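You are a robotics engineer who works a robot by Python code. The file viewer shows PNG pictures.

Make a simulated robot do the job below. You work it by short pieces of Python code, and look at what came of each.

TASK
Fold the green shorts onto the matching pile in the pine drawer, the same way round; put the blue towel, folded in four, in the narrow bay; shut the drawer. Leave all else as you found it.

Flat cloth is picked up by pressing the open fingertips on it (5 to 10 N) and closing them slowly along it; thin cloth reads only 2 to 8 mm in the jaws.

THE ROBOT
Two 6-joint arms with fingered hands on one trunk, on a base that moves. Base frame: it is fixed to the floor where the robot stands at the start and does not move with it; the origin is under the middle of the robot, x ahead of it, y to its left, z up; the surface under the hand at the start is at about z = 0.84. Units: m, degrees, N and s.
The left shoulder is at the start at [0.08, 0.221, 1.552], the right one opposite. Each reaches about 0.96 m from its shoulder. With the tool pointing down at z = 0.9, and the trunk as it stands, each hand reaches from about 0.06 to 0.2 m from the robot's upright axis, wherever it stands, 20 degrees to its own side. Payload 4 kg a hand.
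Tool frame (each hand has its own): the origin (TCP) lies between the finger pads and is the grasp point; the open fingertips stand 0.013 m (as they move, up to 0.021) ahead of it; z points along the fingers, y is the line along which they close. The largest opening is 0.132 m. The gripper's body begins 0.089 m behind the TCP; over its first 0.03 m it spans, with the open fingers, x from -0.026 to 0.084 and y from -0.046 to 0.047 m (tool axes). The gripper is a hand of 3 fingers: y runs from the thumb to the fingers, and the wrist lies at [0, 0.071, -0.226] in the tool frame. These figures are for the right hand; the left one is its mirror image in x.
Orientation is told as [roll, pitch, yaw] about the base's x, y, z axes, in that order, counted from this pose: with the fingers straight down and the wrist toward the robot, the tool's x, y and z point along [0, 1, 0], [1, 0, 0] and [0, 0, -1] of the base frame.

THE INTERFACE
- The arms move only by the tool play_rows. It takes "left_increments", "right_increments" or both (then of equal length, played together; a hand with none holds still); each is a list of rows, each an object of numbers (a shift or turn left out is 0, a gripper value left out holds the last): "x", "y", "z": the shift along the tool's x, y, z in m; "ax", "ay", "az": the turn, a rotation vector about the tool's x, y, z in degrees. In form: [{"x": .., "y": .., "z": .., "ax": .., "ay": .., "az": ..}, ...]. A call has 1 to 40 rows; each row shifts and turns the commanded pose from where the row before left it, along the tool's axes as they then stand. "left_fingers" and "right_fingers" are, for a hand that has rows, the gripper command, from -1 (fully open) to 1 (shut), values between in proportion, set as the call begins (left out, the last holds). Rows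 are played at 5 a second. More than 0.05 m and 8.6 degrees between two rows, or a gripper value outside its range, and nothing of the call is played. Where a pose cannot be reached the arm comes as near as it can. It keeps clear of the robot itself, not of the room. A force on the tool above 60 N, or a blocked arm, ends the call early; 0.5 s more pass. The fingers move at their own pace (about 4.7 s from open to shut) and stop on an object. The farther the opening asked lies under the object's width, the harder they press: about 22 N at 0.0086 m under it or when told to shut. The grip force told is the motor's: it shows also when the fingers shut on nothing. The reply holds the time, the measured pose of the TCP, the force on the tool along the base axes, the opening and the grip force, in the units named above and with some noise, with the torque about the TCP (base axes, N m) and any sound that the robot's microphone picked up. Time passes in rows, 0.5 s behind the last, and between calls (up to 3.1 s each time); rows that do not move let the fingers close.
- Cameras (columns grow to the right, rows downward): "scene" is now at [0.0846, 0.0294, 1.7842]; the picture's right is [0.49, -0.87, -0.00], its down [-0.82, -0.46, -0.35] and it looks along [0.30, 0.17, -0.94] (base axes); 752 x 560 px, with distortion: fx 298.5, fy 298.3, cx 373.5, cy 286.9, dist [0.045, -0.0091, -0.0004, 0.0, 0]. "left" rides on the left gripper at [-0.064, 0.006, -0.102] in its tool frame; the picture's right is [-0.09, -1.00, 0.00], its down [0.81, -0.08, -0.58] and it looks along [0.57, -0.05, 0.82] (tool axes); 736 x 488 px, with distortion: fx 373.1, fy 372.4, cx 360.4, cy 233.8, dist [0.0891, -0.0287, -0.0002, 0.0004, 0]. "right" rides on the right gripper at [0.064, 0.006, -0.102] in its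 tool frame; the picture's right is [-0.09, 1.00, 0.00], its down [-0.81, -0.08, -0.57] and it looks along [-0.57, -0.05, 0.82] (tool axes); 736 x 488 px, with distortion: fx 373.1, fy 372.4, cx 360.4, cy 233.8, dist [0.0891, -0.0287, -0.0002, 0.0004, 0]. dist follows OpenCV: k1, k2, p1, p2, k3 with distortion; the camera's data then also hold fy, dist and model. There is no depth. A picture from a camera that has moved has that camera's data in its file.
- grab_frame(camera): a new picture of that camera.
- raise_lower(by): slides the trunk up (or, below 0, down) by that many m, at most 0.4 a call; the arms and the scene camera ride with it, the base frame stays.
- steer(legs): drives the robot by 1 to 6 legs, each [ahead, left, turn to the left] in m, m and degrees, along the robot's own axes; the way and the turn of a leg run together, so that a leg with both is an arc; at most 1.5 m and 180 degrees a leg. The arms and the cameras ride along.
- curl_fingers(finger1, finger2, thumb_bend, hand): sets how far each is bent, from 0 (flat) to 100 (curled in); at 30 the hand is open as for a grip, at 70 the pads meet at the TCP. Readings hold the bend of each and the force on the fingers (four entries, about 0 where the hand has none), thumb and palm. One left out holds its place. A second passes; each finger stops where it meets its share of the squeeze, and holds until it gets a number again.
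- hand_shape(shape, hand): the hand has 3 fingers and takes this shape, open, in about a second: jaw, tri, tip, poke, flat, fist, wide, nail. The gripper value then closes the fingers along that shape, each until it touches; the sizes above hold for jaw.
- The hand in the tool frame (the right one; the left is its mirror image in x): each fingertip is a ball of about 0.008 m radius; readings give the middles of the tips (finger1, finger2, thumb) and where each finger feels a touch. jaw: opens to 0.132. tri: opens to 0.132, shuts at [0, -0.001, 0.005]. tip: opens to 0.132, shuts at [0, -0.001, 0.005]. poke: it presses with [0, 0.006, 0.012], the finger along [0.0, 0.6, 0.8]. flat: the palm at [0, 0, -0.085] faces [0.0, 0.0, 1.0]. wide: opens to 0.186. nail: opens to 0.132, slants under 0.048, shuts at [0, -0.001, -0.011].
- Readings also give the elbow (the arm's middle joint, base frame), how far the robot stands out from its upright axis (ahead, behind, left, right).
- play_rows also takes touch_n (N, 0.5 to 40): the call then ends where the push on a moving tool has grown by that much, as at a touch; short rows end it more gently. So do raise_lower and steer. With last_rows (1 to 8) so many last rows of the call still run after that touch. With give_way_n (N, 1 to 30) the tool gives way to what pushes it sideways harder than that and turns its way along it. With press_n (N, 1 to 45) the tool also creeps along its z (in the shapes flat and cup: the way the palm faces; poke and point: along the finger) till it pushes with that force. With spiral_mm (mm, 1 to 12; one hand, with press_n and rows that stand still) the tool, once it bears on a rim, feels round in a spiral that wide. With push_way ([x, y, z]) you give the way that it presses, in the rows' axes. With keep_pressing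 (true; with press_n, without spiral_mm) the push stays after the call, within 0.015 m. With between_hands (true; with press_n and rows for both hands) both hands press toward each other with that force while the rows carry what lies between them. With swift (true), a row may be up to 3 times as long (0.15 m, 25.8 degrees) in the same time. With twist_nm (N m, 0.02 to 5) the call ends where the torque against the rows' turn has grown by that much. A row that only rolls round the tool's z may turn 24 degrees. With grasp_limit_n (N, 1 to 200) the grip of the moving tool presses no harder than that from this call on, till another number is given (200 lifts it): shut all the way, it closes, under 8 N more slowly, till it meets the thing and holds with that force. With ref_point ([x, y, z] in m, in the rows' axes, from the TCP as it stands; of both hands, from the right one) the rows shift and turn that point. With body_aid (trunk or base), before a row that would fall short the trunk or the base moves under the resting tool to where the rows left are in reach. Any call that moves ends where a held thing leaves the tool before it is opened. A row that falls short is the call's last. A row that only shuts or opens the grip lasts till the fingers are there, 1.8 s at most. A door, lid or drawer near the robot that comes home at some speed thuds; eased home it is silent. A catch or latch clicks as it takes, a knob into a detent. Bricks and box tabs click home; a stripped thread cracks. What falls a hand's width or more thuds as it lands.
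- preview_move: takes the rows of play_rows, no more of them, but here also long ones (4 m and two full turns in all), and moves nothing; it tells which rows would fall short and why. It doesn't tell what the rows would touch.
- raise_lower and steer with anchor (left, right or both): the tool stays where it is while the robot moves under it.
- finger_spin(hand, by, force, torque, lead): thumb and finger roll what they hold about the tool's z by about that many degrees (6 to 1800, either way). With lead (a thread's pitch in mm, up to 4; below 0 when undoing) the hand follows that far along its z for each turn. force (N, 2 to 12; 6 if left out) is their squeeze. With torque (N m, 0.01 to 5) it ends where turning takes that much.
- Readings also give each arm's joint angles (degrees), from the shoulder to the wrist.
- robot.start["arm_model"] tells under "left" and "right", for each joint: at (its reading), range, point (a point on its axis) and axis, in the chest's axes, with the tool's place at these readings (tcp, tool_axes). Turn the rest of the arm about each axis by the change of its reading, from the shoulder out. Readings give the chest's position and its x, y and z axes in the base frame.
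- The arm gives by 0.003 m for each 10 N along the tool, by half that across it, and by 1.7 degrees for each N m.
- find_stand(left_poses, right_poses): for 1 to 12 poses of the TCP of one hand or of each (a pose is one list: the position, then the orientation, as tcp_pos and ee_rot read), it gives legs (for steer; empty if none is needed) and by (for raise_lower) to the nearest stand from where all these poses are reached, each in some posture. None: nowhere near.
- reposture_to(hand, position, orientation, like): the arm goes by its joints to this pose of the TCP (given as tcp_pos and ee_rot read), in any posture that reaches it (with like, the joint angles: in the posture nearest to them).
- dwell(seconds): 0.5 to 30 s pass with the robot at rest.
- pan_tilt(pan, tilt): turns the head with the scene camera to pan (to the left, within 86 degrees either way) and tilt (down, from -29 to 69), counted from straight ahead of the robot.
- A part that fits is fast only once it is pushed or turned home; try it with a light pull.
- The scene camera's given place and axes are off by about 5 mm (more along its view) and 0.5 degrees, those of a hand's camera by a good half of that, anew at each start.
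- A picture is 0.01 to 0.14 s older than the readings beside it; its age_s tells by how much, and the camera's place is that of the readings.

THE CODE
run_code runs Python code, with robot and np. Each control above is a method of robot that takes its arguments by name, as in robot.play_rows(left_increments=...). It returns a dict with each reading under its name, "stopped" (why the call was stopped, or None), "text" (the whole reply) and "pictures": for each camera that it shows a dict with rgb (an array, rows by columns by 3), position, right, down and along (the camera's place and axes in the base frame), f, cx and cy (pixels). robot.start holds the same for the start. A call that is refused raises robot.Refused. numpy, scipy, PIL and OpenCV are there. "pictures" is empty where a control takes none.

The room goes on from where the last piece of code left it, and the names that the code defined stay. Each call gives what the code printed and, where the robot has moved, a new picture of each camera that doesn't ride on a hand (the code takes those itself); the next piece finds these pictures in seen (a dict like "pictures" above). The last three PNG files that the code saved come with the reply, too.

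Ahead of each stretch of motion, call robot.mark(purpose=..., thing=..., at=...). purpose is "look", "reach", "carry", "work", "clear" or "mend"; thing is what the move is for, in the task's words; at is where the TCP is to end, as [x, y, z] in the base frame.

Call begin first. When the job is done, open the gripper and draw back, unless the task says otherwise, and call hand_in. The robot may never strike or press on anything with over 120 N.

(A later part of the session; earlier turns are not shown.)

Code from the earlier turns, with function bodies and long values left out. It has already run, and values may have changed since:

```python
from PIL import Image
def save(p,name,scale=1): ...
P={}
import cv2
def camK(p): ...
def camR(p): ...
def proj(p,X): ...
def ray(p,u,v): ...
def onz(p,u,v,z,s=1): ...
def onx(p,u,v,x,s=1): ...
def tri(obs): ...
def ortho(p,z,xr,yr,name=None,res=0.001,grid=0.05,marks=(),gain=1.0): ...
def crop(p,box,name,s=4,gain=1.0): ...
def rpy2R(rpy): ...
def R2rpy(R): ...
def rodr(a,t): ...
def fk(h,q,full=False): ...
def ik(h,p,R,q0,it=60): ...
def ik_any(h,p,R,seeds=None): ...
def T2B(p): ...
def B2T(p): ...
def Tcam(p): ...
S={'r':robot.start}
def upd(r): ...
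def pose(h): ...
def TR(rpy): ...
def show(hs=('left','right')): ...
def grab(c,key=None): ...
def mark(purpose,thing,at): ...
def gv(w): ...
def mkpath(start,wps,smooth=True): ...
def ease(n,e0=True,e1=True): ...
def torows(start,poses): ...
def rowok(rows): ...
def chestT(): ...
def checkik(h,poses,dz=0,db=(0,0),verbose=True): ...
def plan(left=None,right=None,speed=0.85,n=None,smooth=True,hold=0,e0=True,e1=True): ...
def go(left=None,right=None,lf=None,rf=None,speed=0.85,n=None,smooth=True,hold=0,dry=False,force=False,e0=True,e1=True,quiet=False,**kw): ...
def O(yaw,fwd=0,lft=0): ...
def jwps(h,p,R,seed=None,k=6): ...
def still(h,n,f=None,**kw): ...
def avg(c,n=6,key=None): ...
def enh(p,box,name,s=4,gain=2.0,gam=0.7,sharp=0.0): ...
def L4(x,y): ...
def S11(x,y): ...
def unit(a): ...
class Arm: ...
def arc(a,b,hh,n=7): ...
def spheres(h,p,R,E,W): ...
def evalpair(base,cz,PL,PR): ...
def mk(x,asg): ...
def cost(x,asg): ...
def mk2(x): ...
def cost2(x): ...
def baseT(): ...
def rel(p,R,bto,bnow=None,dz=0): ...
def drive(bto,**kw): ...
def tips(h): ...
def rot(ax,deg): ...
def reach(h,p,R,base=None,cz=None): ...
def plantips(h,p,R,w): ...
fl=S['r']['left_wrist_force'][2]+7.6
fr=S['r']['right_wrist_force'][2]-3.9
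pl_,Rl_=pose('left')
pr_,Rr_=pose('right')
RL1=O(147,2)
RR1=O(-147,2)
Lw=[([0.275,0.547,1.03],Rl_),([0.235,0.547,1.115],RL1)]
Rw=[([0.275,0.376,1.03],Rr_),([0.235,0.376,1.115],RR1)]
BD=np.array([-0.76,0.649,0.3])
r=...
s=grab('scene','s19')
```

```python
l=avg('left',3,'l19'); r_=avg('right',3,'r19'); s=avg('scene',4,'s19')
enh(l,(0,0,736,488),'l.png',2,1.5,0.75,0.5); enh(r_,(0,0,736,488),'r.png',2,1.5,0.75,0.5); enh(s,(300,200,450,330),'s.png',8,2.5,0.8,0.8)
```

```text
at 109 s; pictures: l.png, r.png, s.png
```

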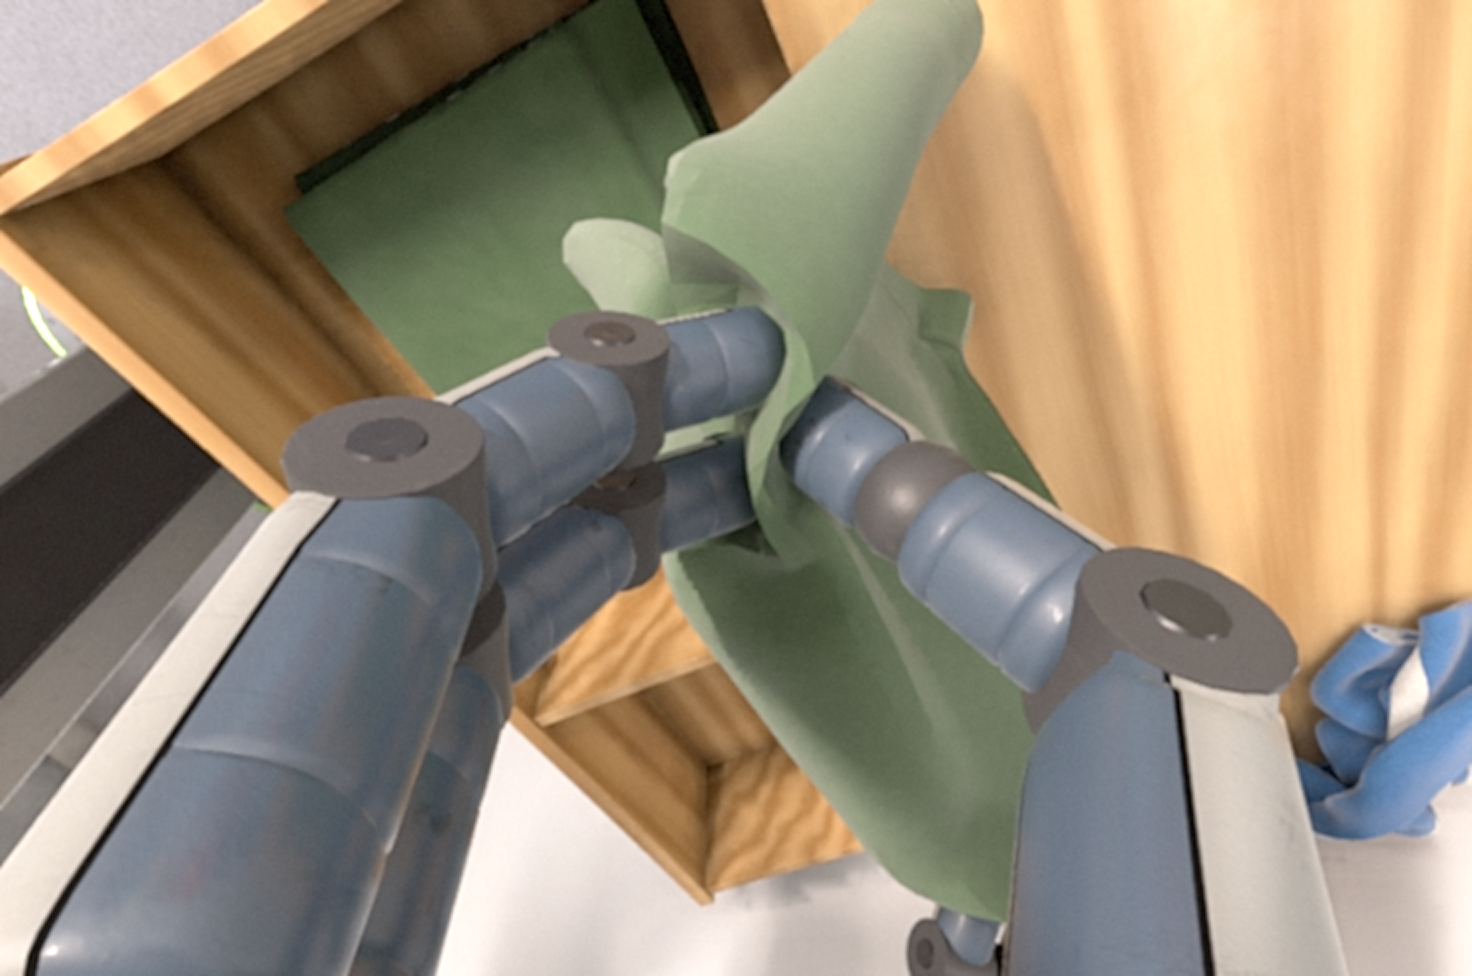

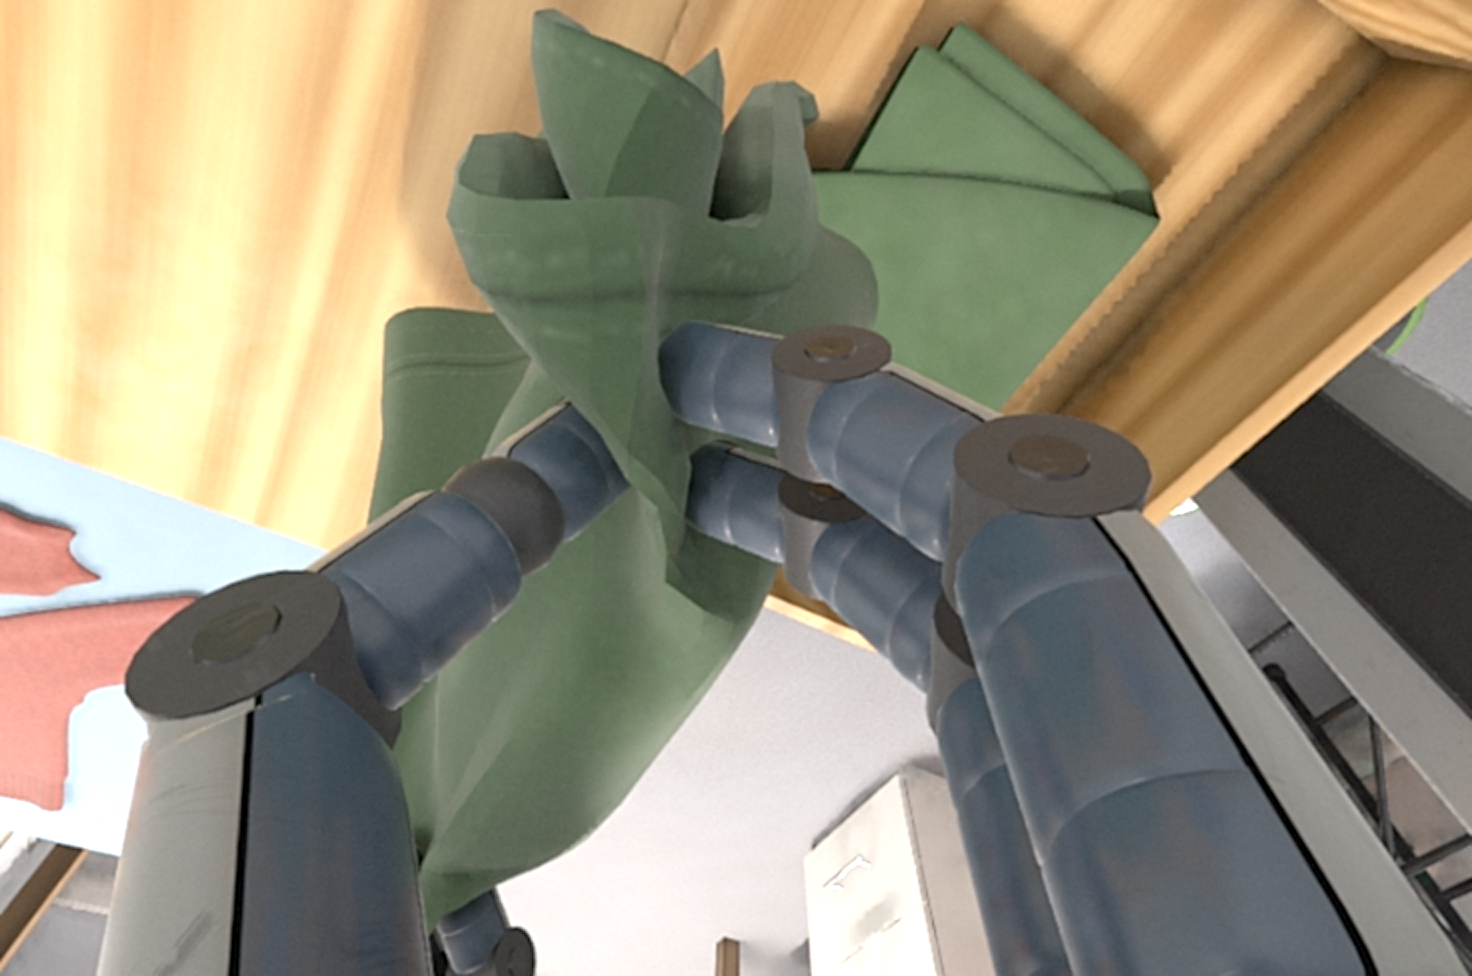

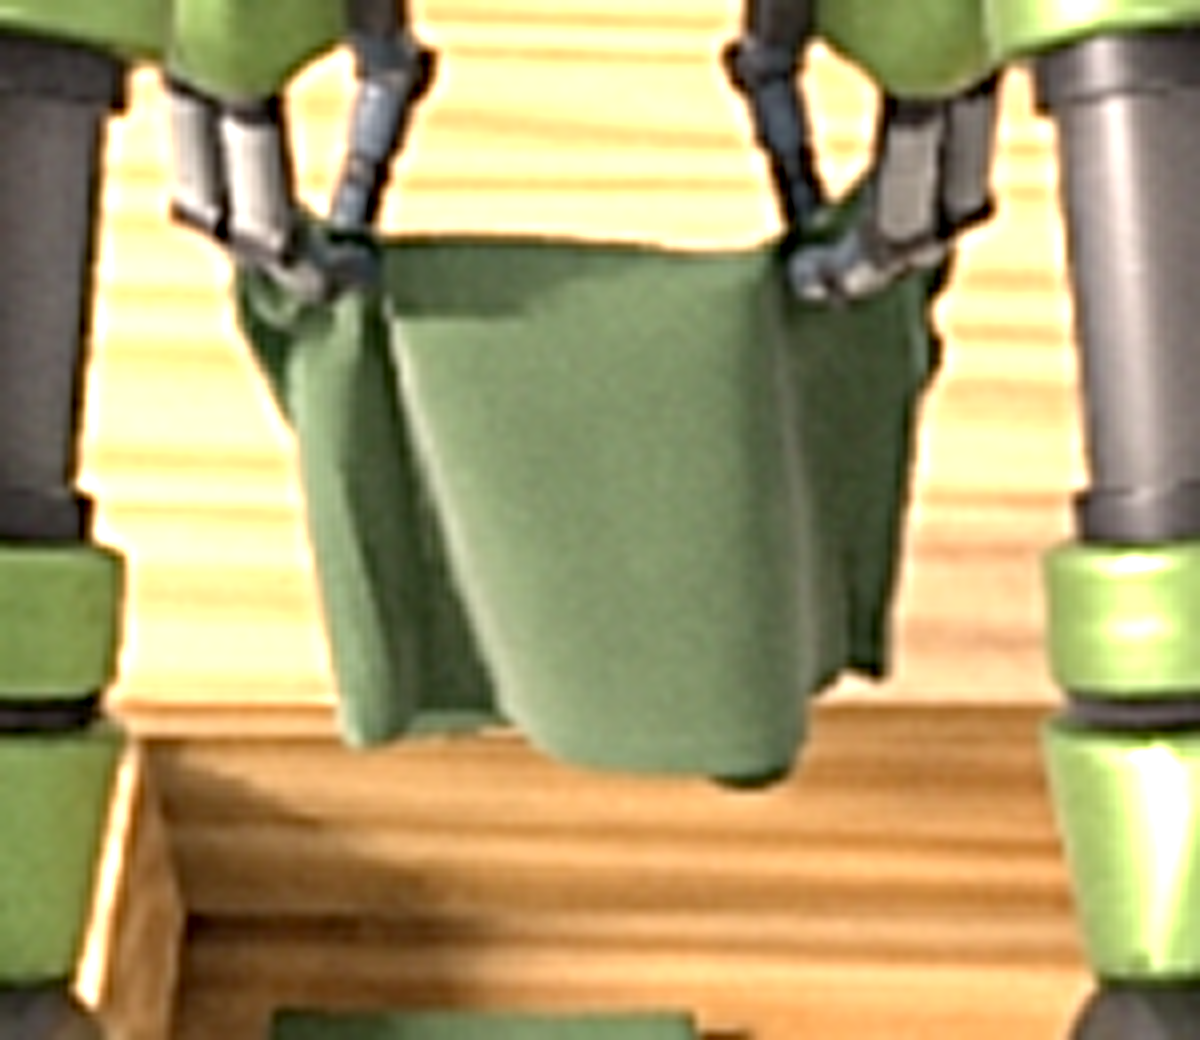

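```python
vl,vr=0.7365,0.5635
W=[(-0.070,1.03,2),(-0.075,0.95,2),(-0.10,0.895,2),(-0.19,0.80,0),(-0.27,0.744,-3),(-0.310,0.730,-5)]
Lw=[([u,vl,z],O(150,f)) for u,z,f in W]; Rw=[([u,vr,z],O(-150,f)) for u,z,f in W]
go(left=Lw,right=Rw,speed=0.45,dry=True)
mark('carry','green shorts',Lw[-1][0])
r=go(left=Lw,right=Rw,speed=0.45)
s=avg('scene',3,'s20'); enh(s,(290,290,490,440),'s.png',7,2.5,0.8,0.8)
enh(grab('left','l20'),(0,0,736,488),'l.png',1,1.4,0.75); enh(grab('right','r20'),(0,0,736,488),'r.png',1,1.4,0.75)
```

```text
ik left bad [] min [-18.  -7.   0.  88.  11. -95. 161.] max [-10.  46.   0. 101.  14. -60. 166.] min v of joints 0.75
  ik right bad [] min [-17.  -7.   0.  89.  11. -95. 161.] max [-10.  46.   0. 102.  14. -60. 165.] min v of joints 0.43
rows 24
every row is in reach
left fingertips at the last pose, as now bent (base frame): [[-0.101, 0.345, 0.727], [-0.108, 0.322, 0.728], [-0.091, 0.329, 0.726]]
right fingertips at the last pose, as now bent (base frame): [[-0.064, 0.159, 0.728], [-0.079, 0.177, 0.728], [-0.057, 0.181, 0.727]]
t 114.0 stopped None | base uv [-0.7509  0.6518] hd 0.5 chest z 1.350
  left [-0.3104  0.7357  0.7304] [  2.5  -4.3 149.9] F [ 0.  -3.1 -5.7] w 0.0075 g 22.1 ff [0.0, 0.0, 0.1, 0.0, 0.0, 0.0] q [-18.1, -6.8, 0.0, 101.2, 10.5, -59.9, 166.1]
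  right [-0.3097  0.5644  0.7309] [  -2.4   -4.3 -149.9] F [-1.5 -0.1  4.4] w 0.0115 g 22.3 ff [0.0, 0.1, 0.0, 0.0, 0.1, 0.1] q [-16.6, -7.4, 0.0, 101.9, 10.9, -60.2, 165.4]
at 114 s; pictures: scene, s.png, l.png, r.png
```

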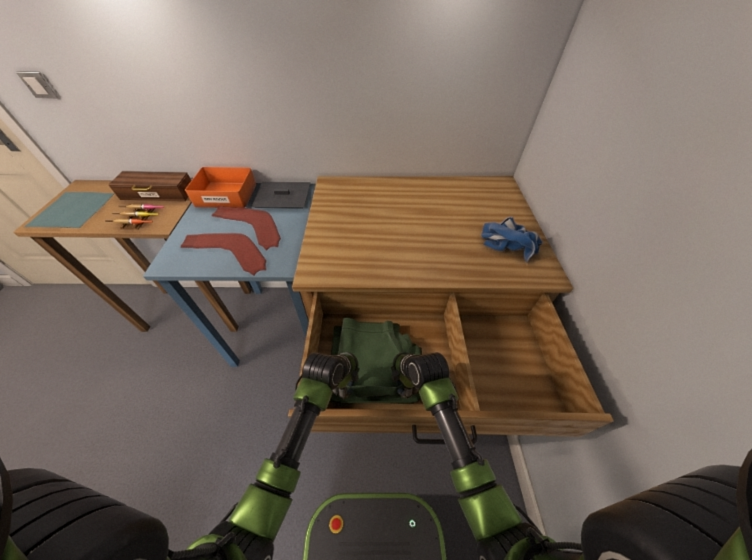

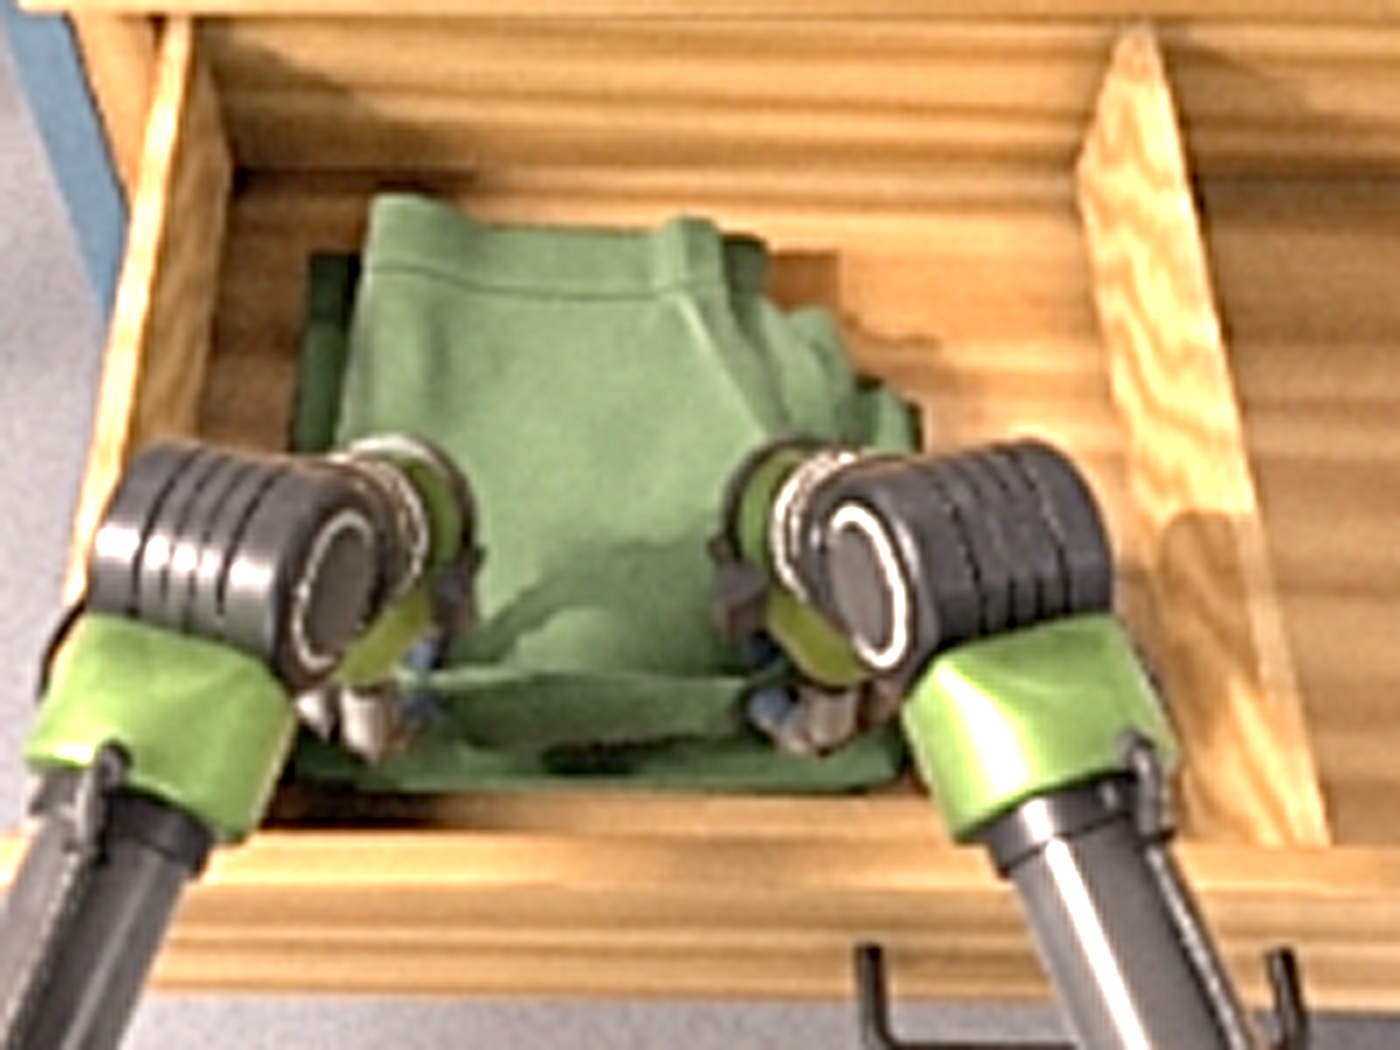

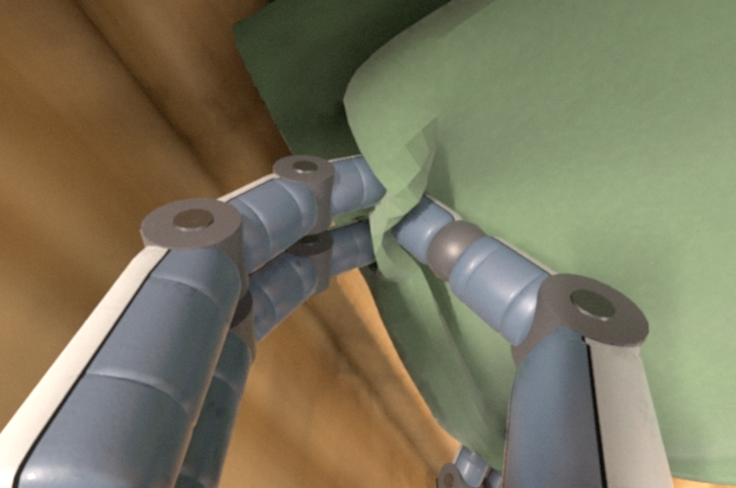

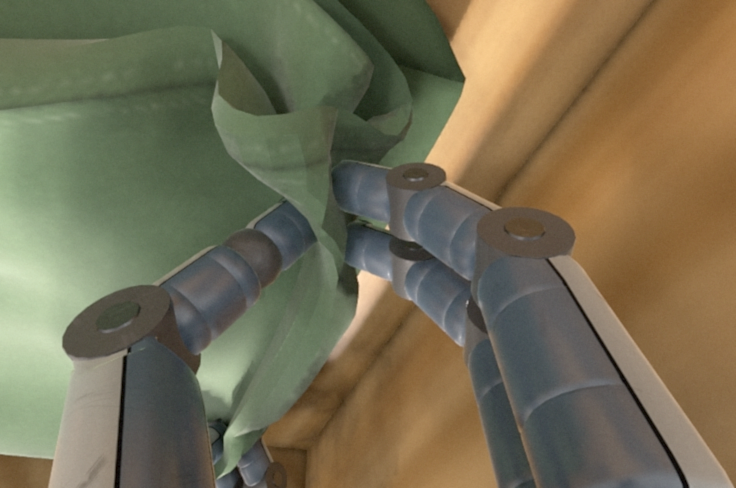

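```python
s=avg('scene',8,'s20')
ortho(s,0.715,(-0.40,0.02),(0.42,0.88),'o.png',res=0.0004,gain=2.6,marks=[(-0.063,0.797),(-0.063,0.61),(-0.328,0.797),(-0.328,0.522),(-0.13,0.512)])
```

```text
at 114 s; pictures: o.png
```

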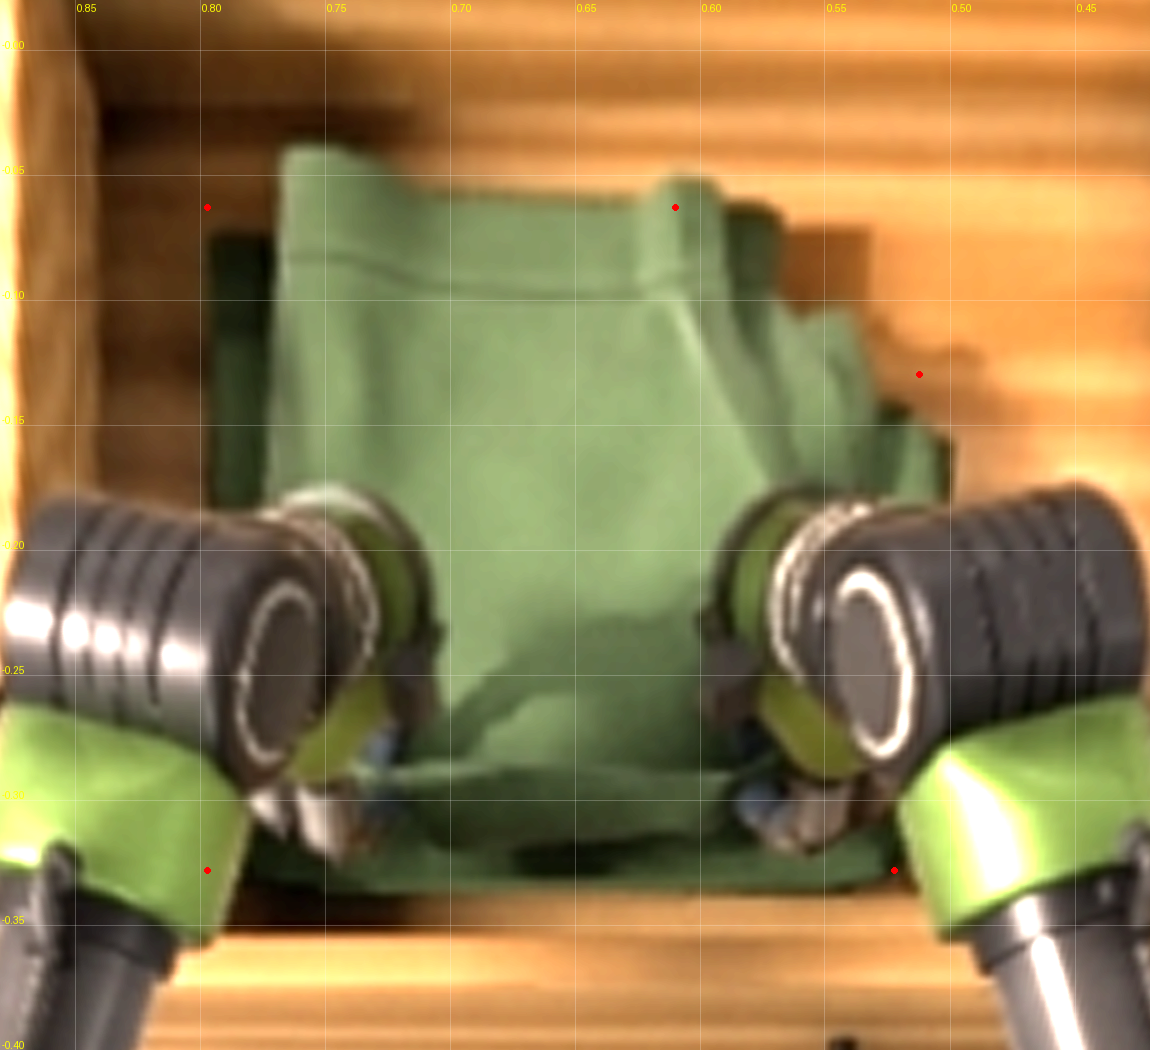

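```python
pl_,Rl_=pose('left'); pr_,Rr_=pose('right')
mark('carry','green shorts',pl_+[-0.012,0.018,0])
r=go(left=[(pl_+[-0.012,0.019,0.001],Rl_)],right=[(pr_+[-0.001,0.018,0.001],Rr_)],n=4)
s=avg('scene',4,'s21')
PM=[(-0.063,0.797),(-0.063,0.61),(-0.328,0.797),(-0.328,0.522),(-0.13,0.512)]
ortho(s,0.715,(-0.40,0.02),(0.42,0.88),'o.png',res=0.0005,gain=2.6,marks=PM)
```

```text
t 115.3 stopped None | base uv [-0.751   0.6518] hd 0.5 chest z 1.350
  left [-0.3224  0.7542  0.7313] [  2.5  -4.2 149.8] F [ 0.9 -6.2 -6. ] w 0.0075 g 22.5 ff [0.1, 0.0, 0.1, 0.0, 0.0, 0.1] q [-15.5, -9.4, 0.0, 103.8, 12.3, -60.4, 163.1]
  right [-0.3121  0.5818  0.7314] [  -2.5   -4.4 -149.9] F [-3.3 -0.5  4.6] w 0.0115 g 22.0 ff [0.0, 0.0, 0.0, 0.0, 0.0, 0.0] q [-19.6, -6.8, 0.0, 101.4, 9.0, -59.9, 168.7]
at 115 s; pictures: scene, o.png
```

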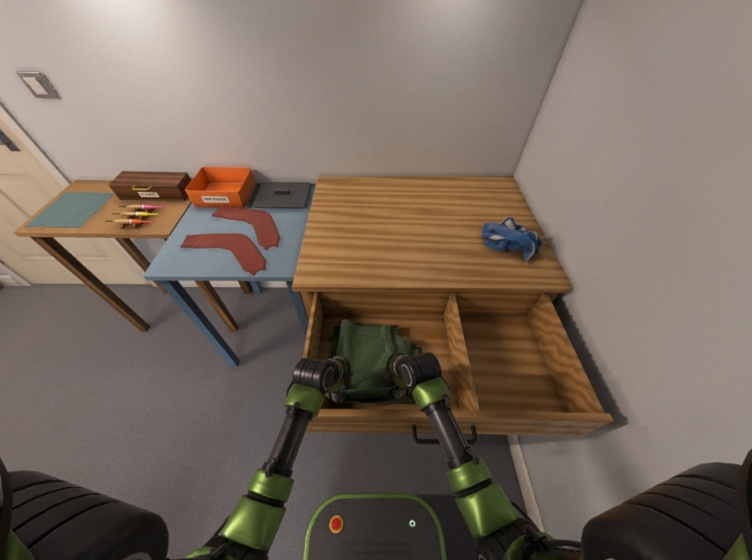

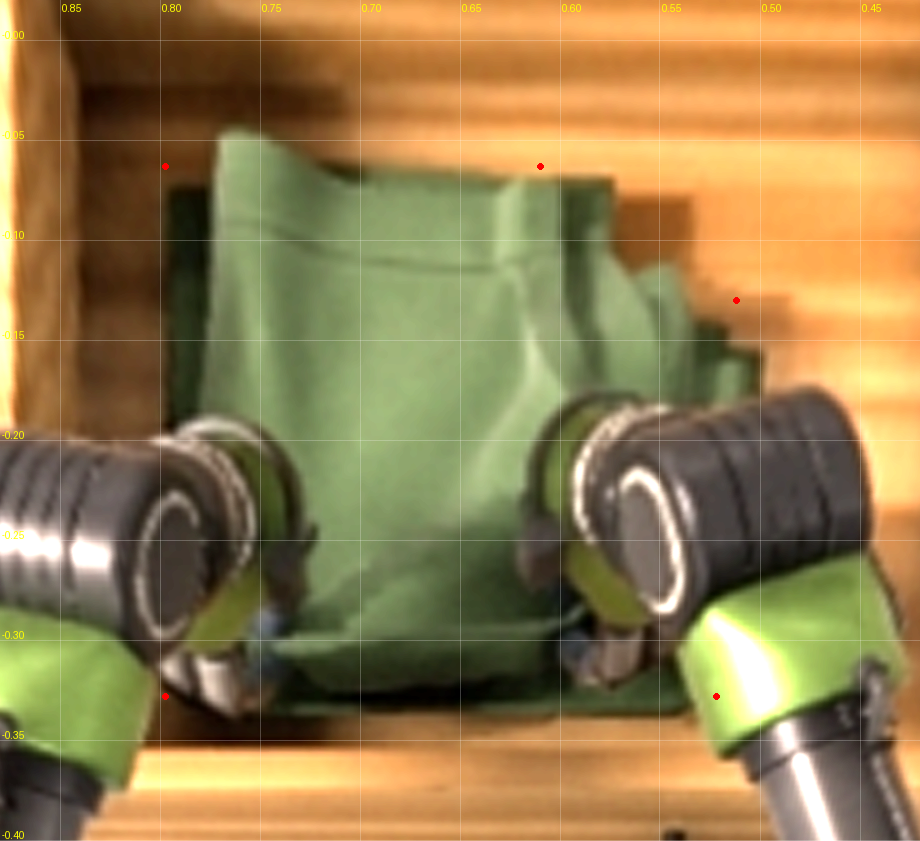

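```python
mark('clear','green shorts',[-0.30,0.78,0.90])
r=still('both',4,gv(0.032))
pl_,Rl_=pose('left'); pr_,Rr_=pose('right')
Lw=[(pl_+[-0.003,0,0.04],Rl_),([-0.29,0.79,0.89],O(145,0))]; Rw=[(pr_+[-0.003,0,0.04],Rr_),([-0.26,0.50,0.87],O(-135,0))]
r=go(left=Lw,right=Rw,speed=0.5)
s=avg('scene',6,'s22')
ortho(s,0.715,(-0.40,0.02),(0.42,0.88),'o.png',res=0.0005,gain=2.6,marks=PM)
enh(grab('left','l22'),(0,0,736,488),'l.png',2,1.4,0.75); enh(grab('right','r22'),(0,0,736,488),'r.png',2,1.4,0.75)
```

```text
t 117.9 stopped None | base uv [-0.7509  0.6518] hd 0.5 chest z 1.350
  left [-0.3226  0.7547  0.7316] [  2.5  -4.3 149.8] F [-1.4 -1.7 -6.1] w 0.0312 g 0.0 ff [0.0, 0.1, 0.0, 0.0, 0.0, 0.0] q [-15.5, -9.4, 0.0, 103.9, 12.2, -60.6, 163.1]
  right [-0.3119  0.5818  0.7313] [  -2.5   -4.4 -149.9] F [-3.1 -1.9  4. ] w 0.0328 g 0.0 ff [0.0, 0.0, 0.0, 0.1, 0.1, 0.1] q [-19.5, -6.8, 0.0, 101.3, 9.0, -59.9, 168.7]
t 120.2 stopped None | base uv [-0.751   0.6518] hd 0.5 chest z 1.349
  left [-0.2906  0.7908  0.8893] [  0.2   0.  145.3] F [-1.4 -1.8 -7.7] w 0.0325 g 0.0 ff [0.0, 0.0, 0.1, 0.0, 0.1, 0.0] q [-7.8, -3.7, 0.0, 124.6, 17.4, -84.3, 156.7]
  right [-0.2599  0.5003  0.8704] [  -0.3    0.1 -135.1] F [-2.9 -1.6  3.6] w 0.034 g 0.1 ff [0.0, 0.1, 0.0, 0.0, 0.0, 0.0] q [-2.4, 0.1, 0.0, 117.0, 25.9, -85.7, 143.3]
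at 120 s; pictures: scene, o.png, l.png, r.png
```

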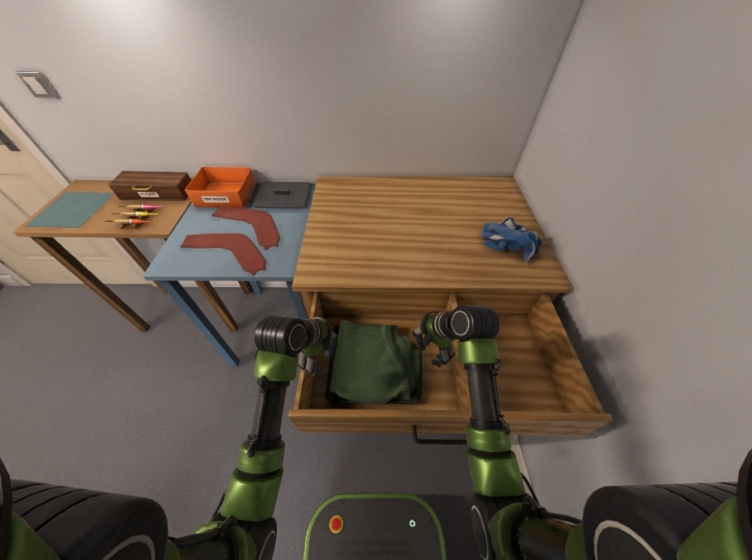

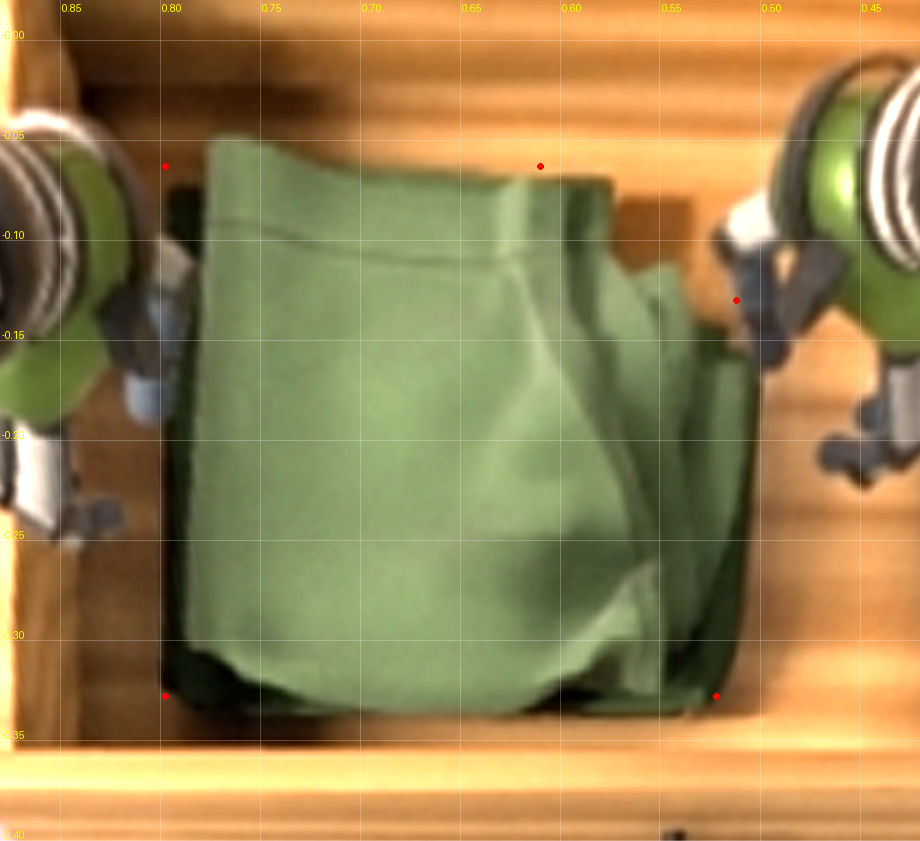

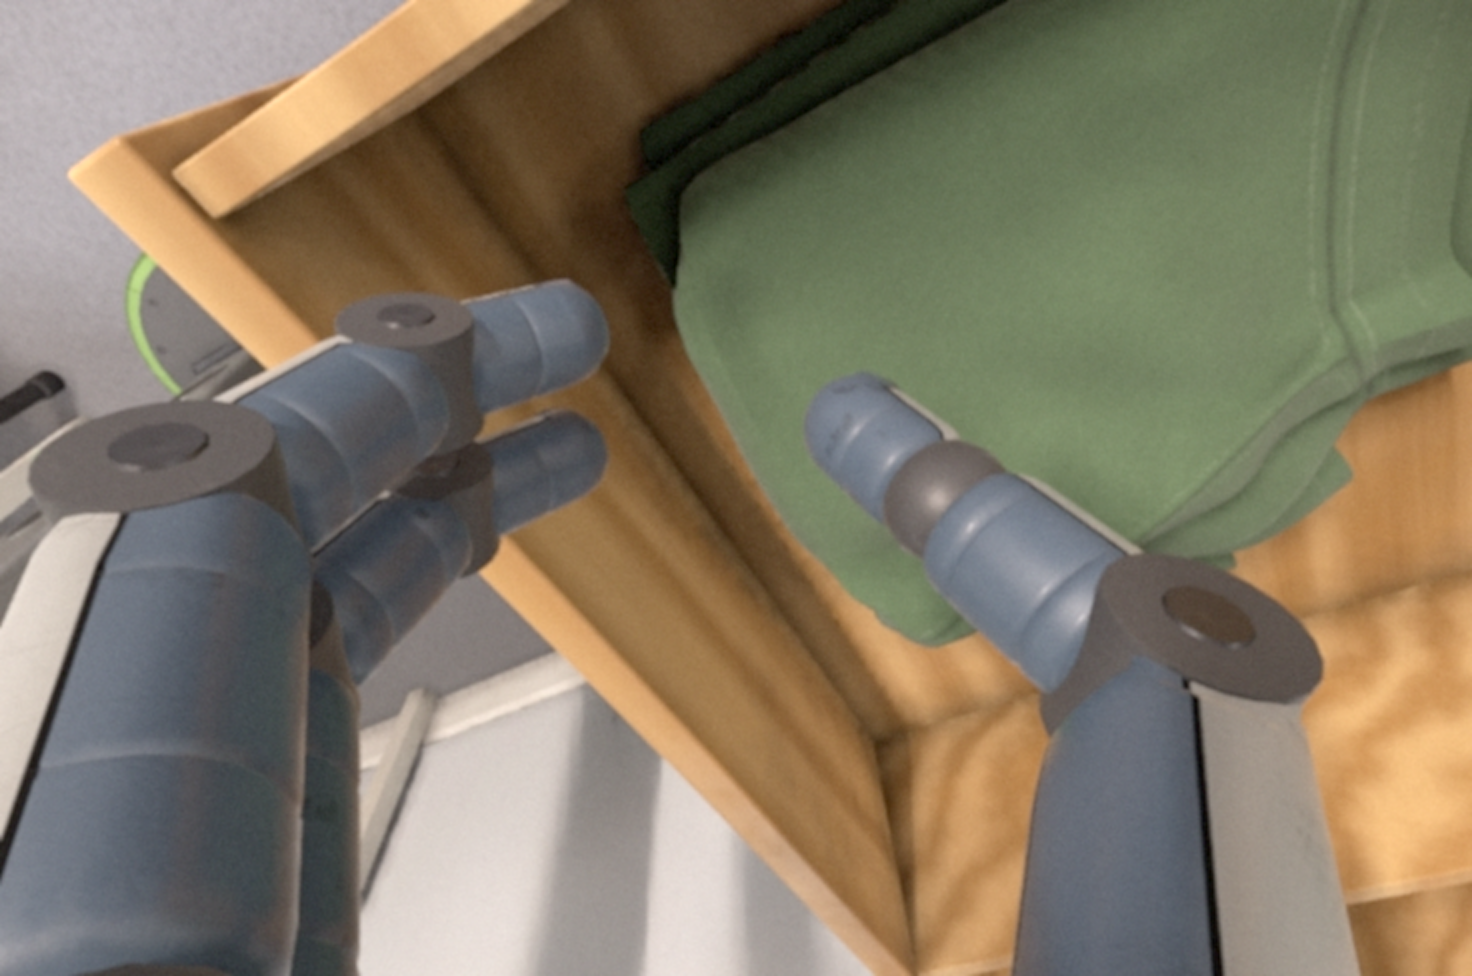

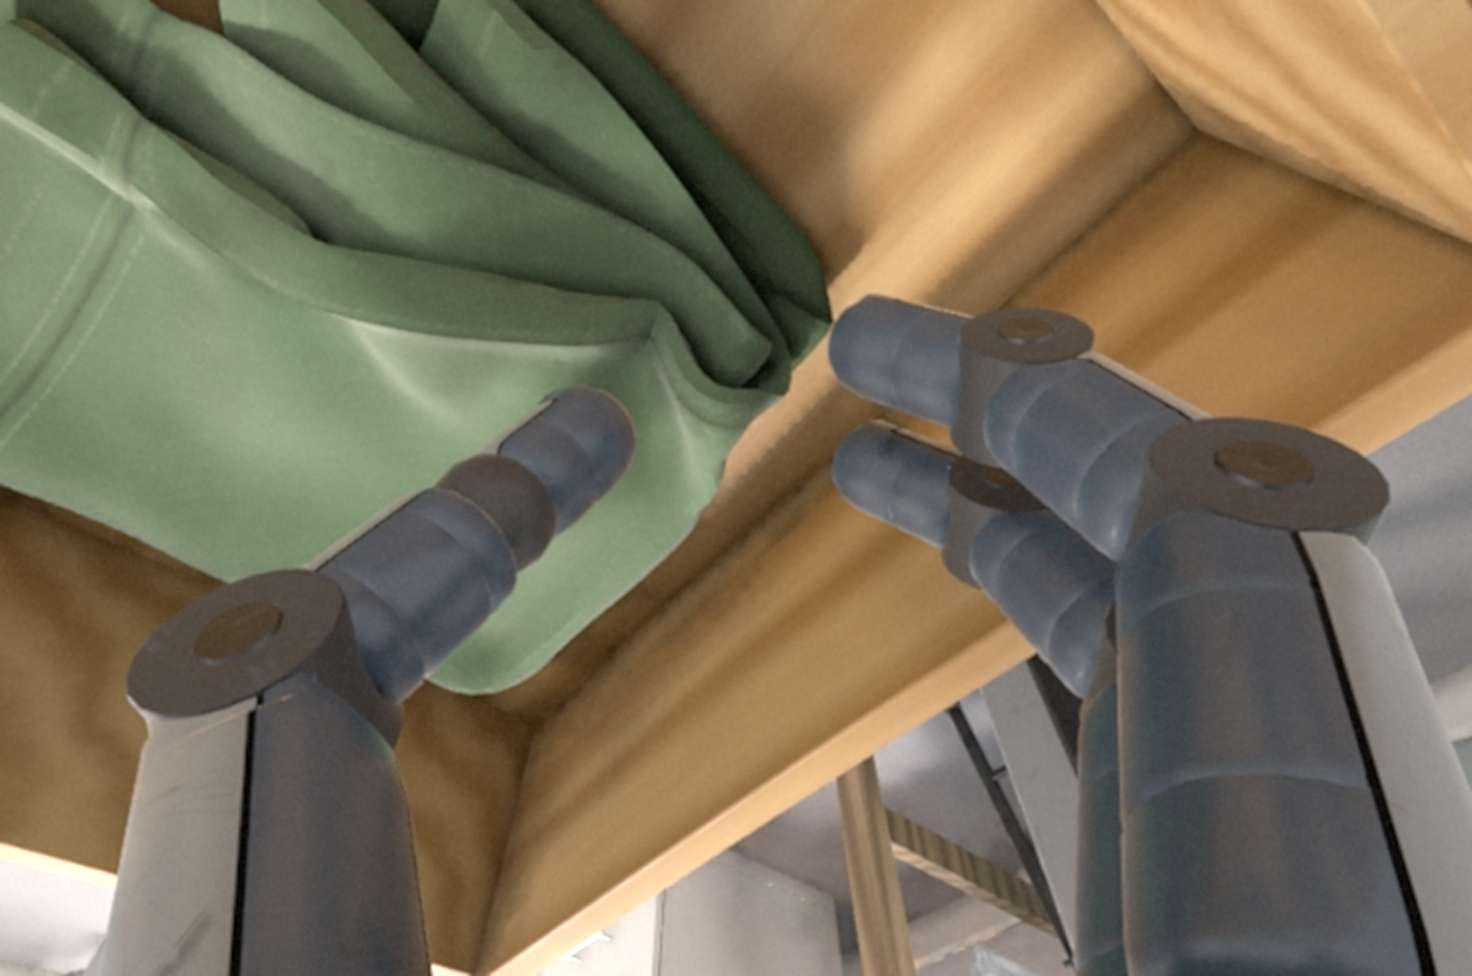

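```python
s=P['s22'];l=P['l22'];r_=P['r22']
def fromortho(p,z,xr,yr,res,c,r):
    X=np.array([xr[1]-r*res,yr[1]-c*res,z]); uv=proj(p,X)[0]; return (p,uv[0],uv[1],1)
fo=lambda c,r: fromortho(s,0.715,(-0.40,0.02),(0.42,0.88),0.0005,c,r)
print('peak',tri([fo(655,566),(r_,655,305,2)]))
print('seam R',tri([fo(520,262),(r_,130,190,2),(l,1335,335,2)]))
print('FL corner',tri([fo(190,645),(l,682,195,2)]))
print('legB corner',tri([fo(675,265),(l,1350,470,2)]))
ims=[]
for k in ['s1','s4','s11','s13','s22','s17']:
    p=P[k]; c=proj(p,[0.23,0.14,0.87])[0].astype(int)
    a=p.get('f32',p['rgb']).astype(np.float32)[c[1]-36:c[1]+36,c[0]-46:c[0]+46]; a=cv2.resize(a,None,fx=6,fy=6,interpolation=cv2.INTER_CUBIC); a=a+0.8*(a-cv2.GaussianBlur(a,(0,0),7))
    ims.append((255*np.clip(a*1.6/255,0,1)**0.85).astype(np.uint8))
Image.fromarray(np.vstack([np.hstack(ims[:3]),np.hstack(ims[3:])])).save('c.png')
enh(P['right0'],(160,80,520,440),'r.png',3,1.3,0.8,0.5)
```

```text
peak (array([-0.2669,  0.5508,  0.7196]), [0.0029, 0.0029])
seam R (array([-0.1203,  0.6214,  0.7241]), [0.0036, 0.0011, 0.0026])
FL corner (array([-0.3065,  0.7865,  0.7212]), [0.003, 0.003])
legB corner (array([-0.1167,  0.543 ,  0.7168]), [0.0027, 0.0027])
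at 120 s; pictures: c.png, r.png
```

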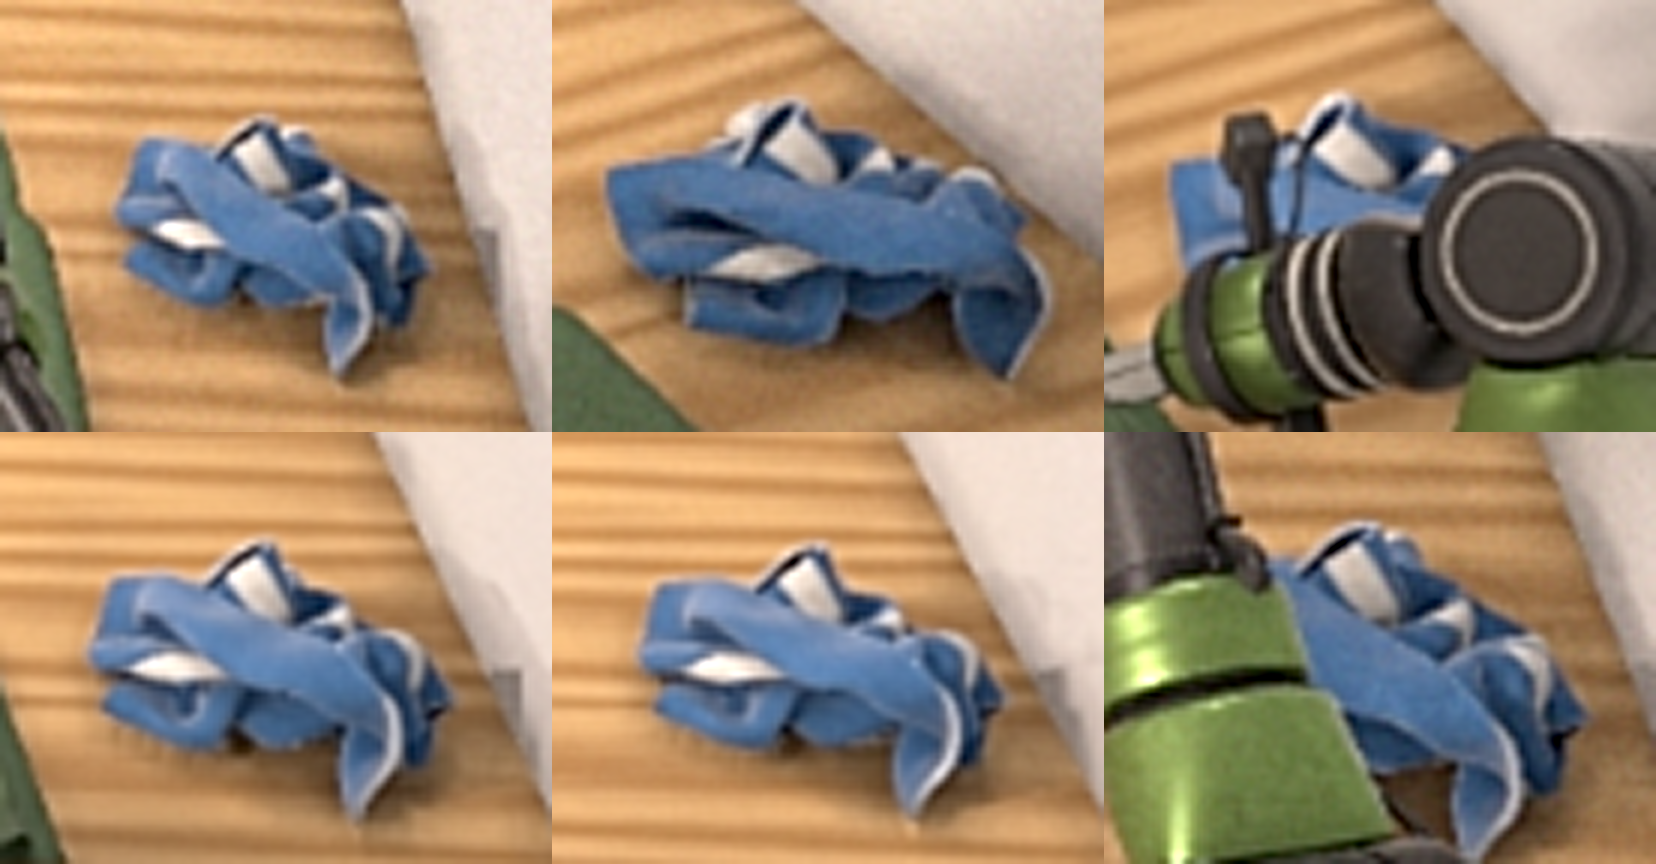

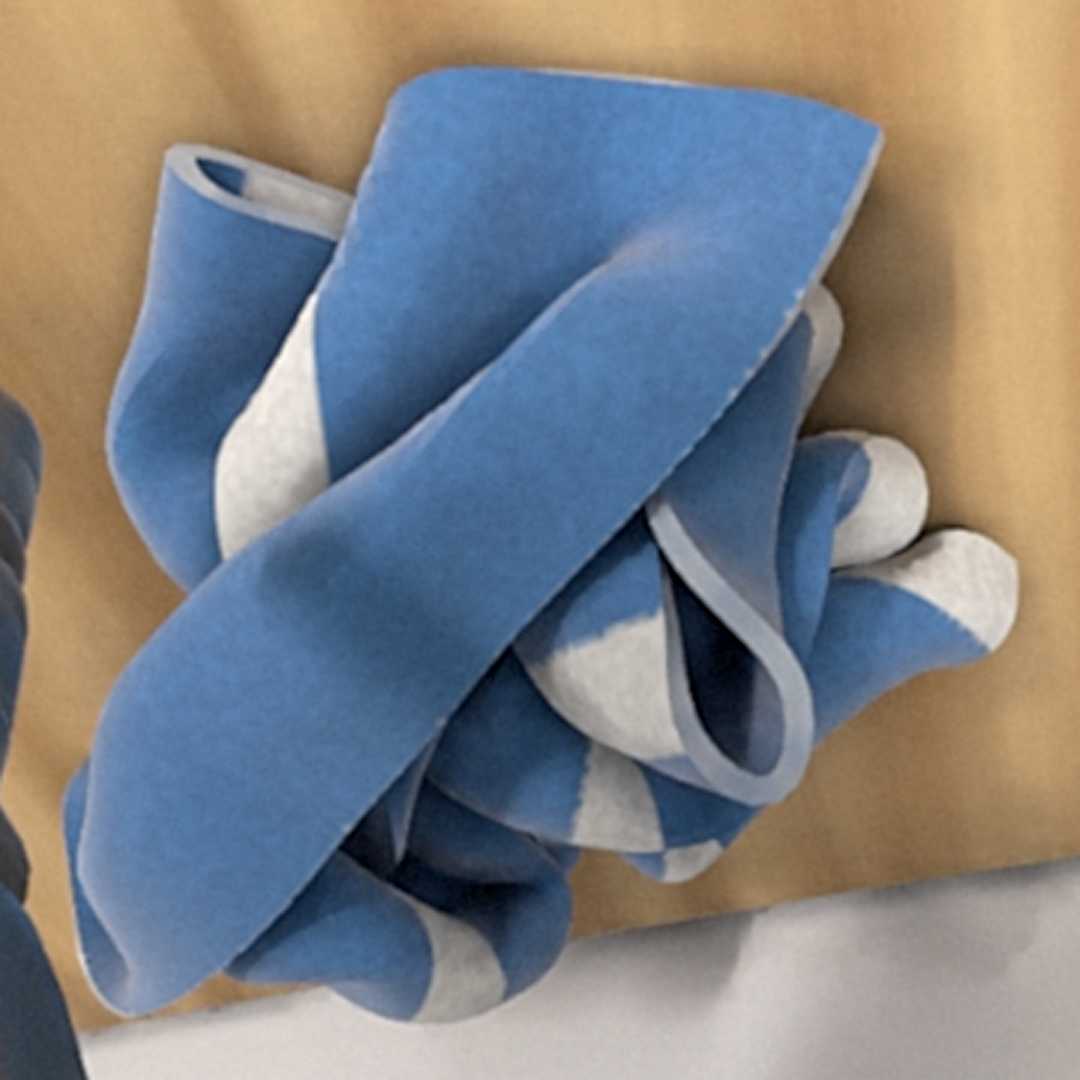

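```python
def cropobs(k,x,y):
    p=P[k]; c=proj(p,[0.23,0.14,0.87])[0].astype(int); return (p,(c[0]-46)*6+x,(c[1]-36)*6+y,6)
r0=P['right0T']
print('A',tri([(r0,908,245,2),cropobs('s4',607-552,175),cropobs('s11',1170-1104,162),cropobs('s13',113,580-432)]))
print('B',tri([cropobs('s1',340,378),cropobs('s4',1010-552,378),cropobs('s13',356,820-432),cropobs('s22',910-552,818-432)]))
print('B+r11',tri([(P['r11'],695,125,1),cropobs('s4',1010-552,378),cropobs('s13',356,820-432)]))
print('long-edge bend',tri([(r0,600,210,2),cropobs('s4',640-552,270),cropobs('s13',92,660-432)]))
print('short-edge bend',tri([(r0,410,835,2),cropobs('s4',1040-552,275),cropobs('s13',395,715-432)]))
enh(P['r11'],(420,0,736,160),'r.png',4,1.8,0.8,0.5)
enh(P['l19'],(620,270,736,440),'l.png',6,1.4,0.8,0.5)
```

```text
A (array([0.3173, 0.218 , 0.8567]), [0.0059, 0.0031, 0.002, 0.0033])
B (array([0.1168, 0.1155, 0.845 ]), [0.0016, 0.003, 0.0017, 0.003])
B+r11 (array([0.1107, 0.1197, 0.8544]), [0.0042, 0.0037, 0.0037])
long-edge bend (array([0.2501, 0.2428, 0.8491]), [0.0048, 0.0033, 0.0025])
short-edge bend (array([0.141 , 0.1053, 0.9059]), [0.0071, 0.0034, 0.0039])
at 120 s; pictures: r.png, l.png
```

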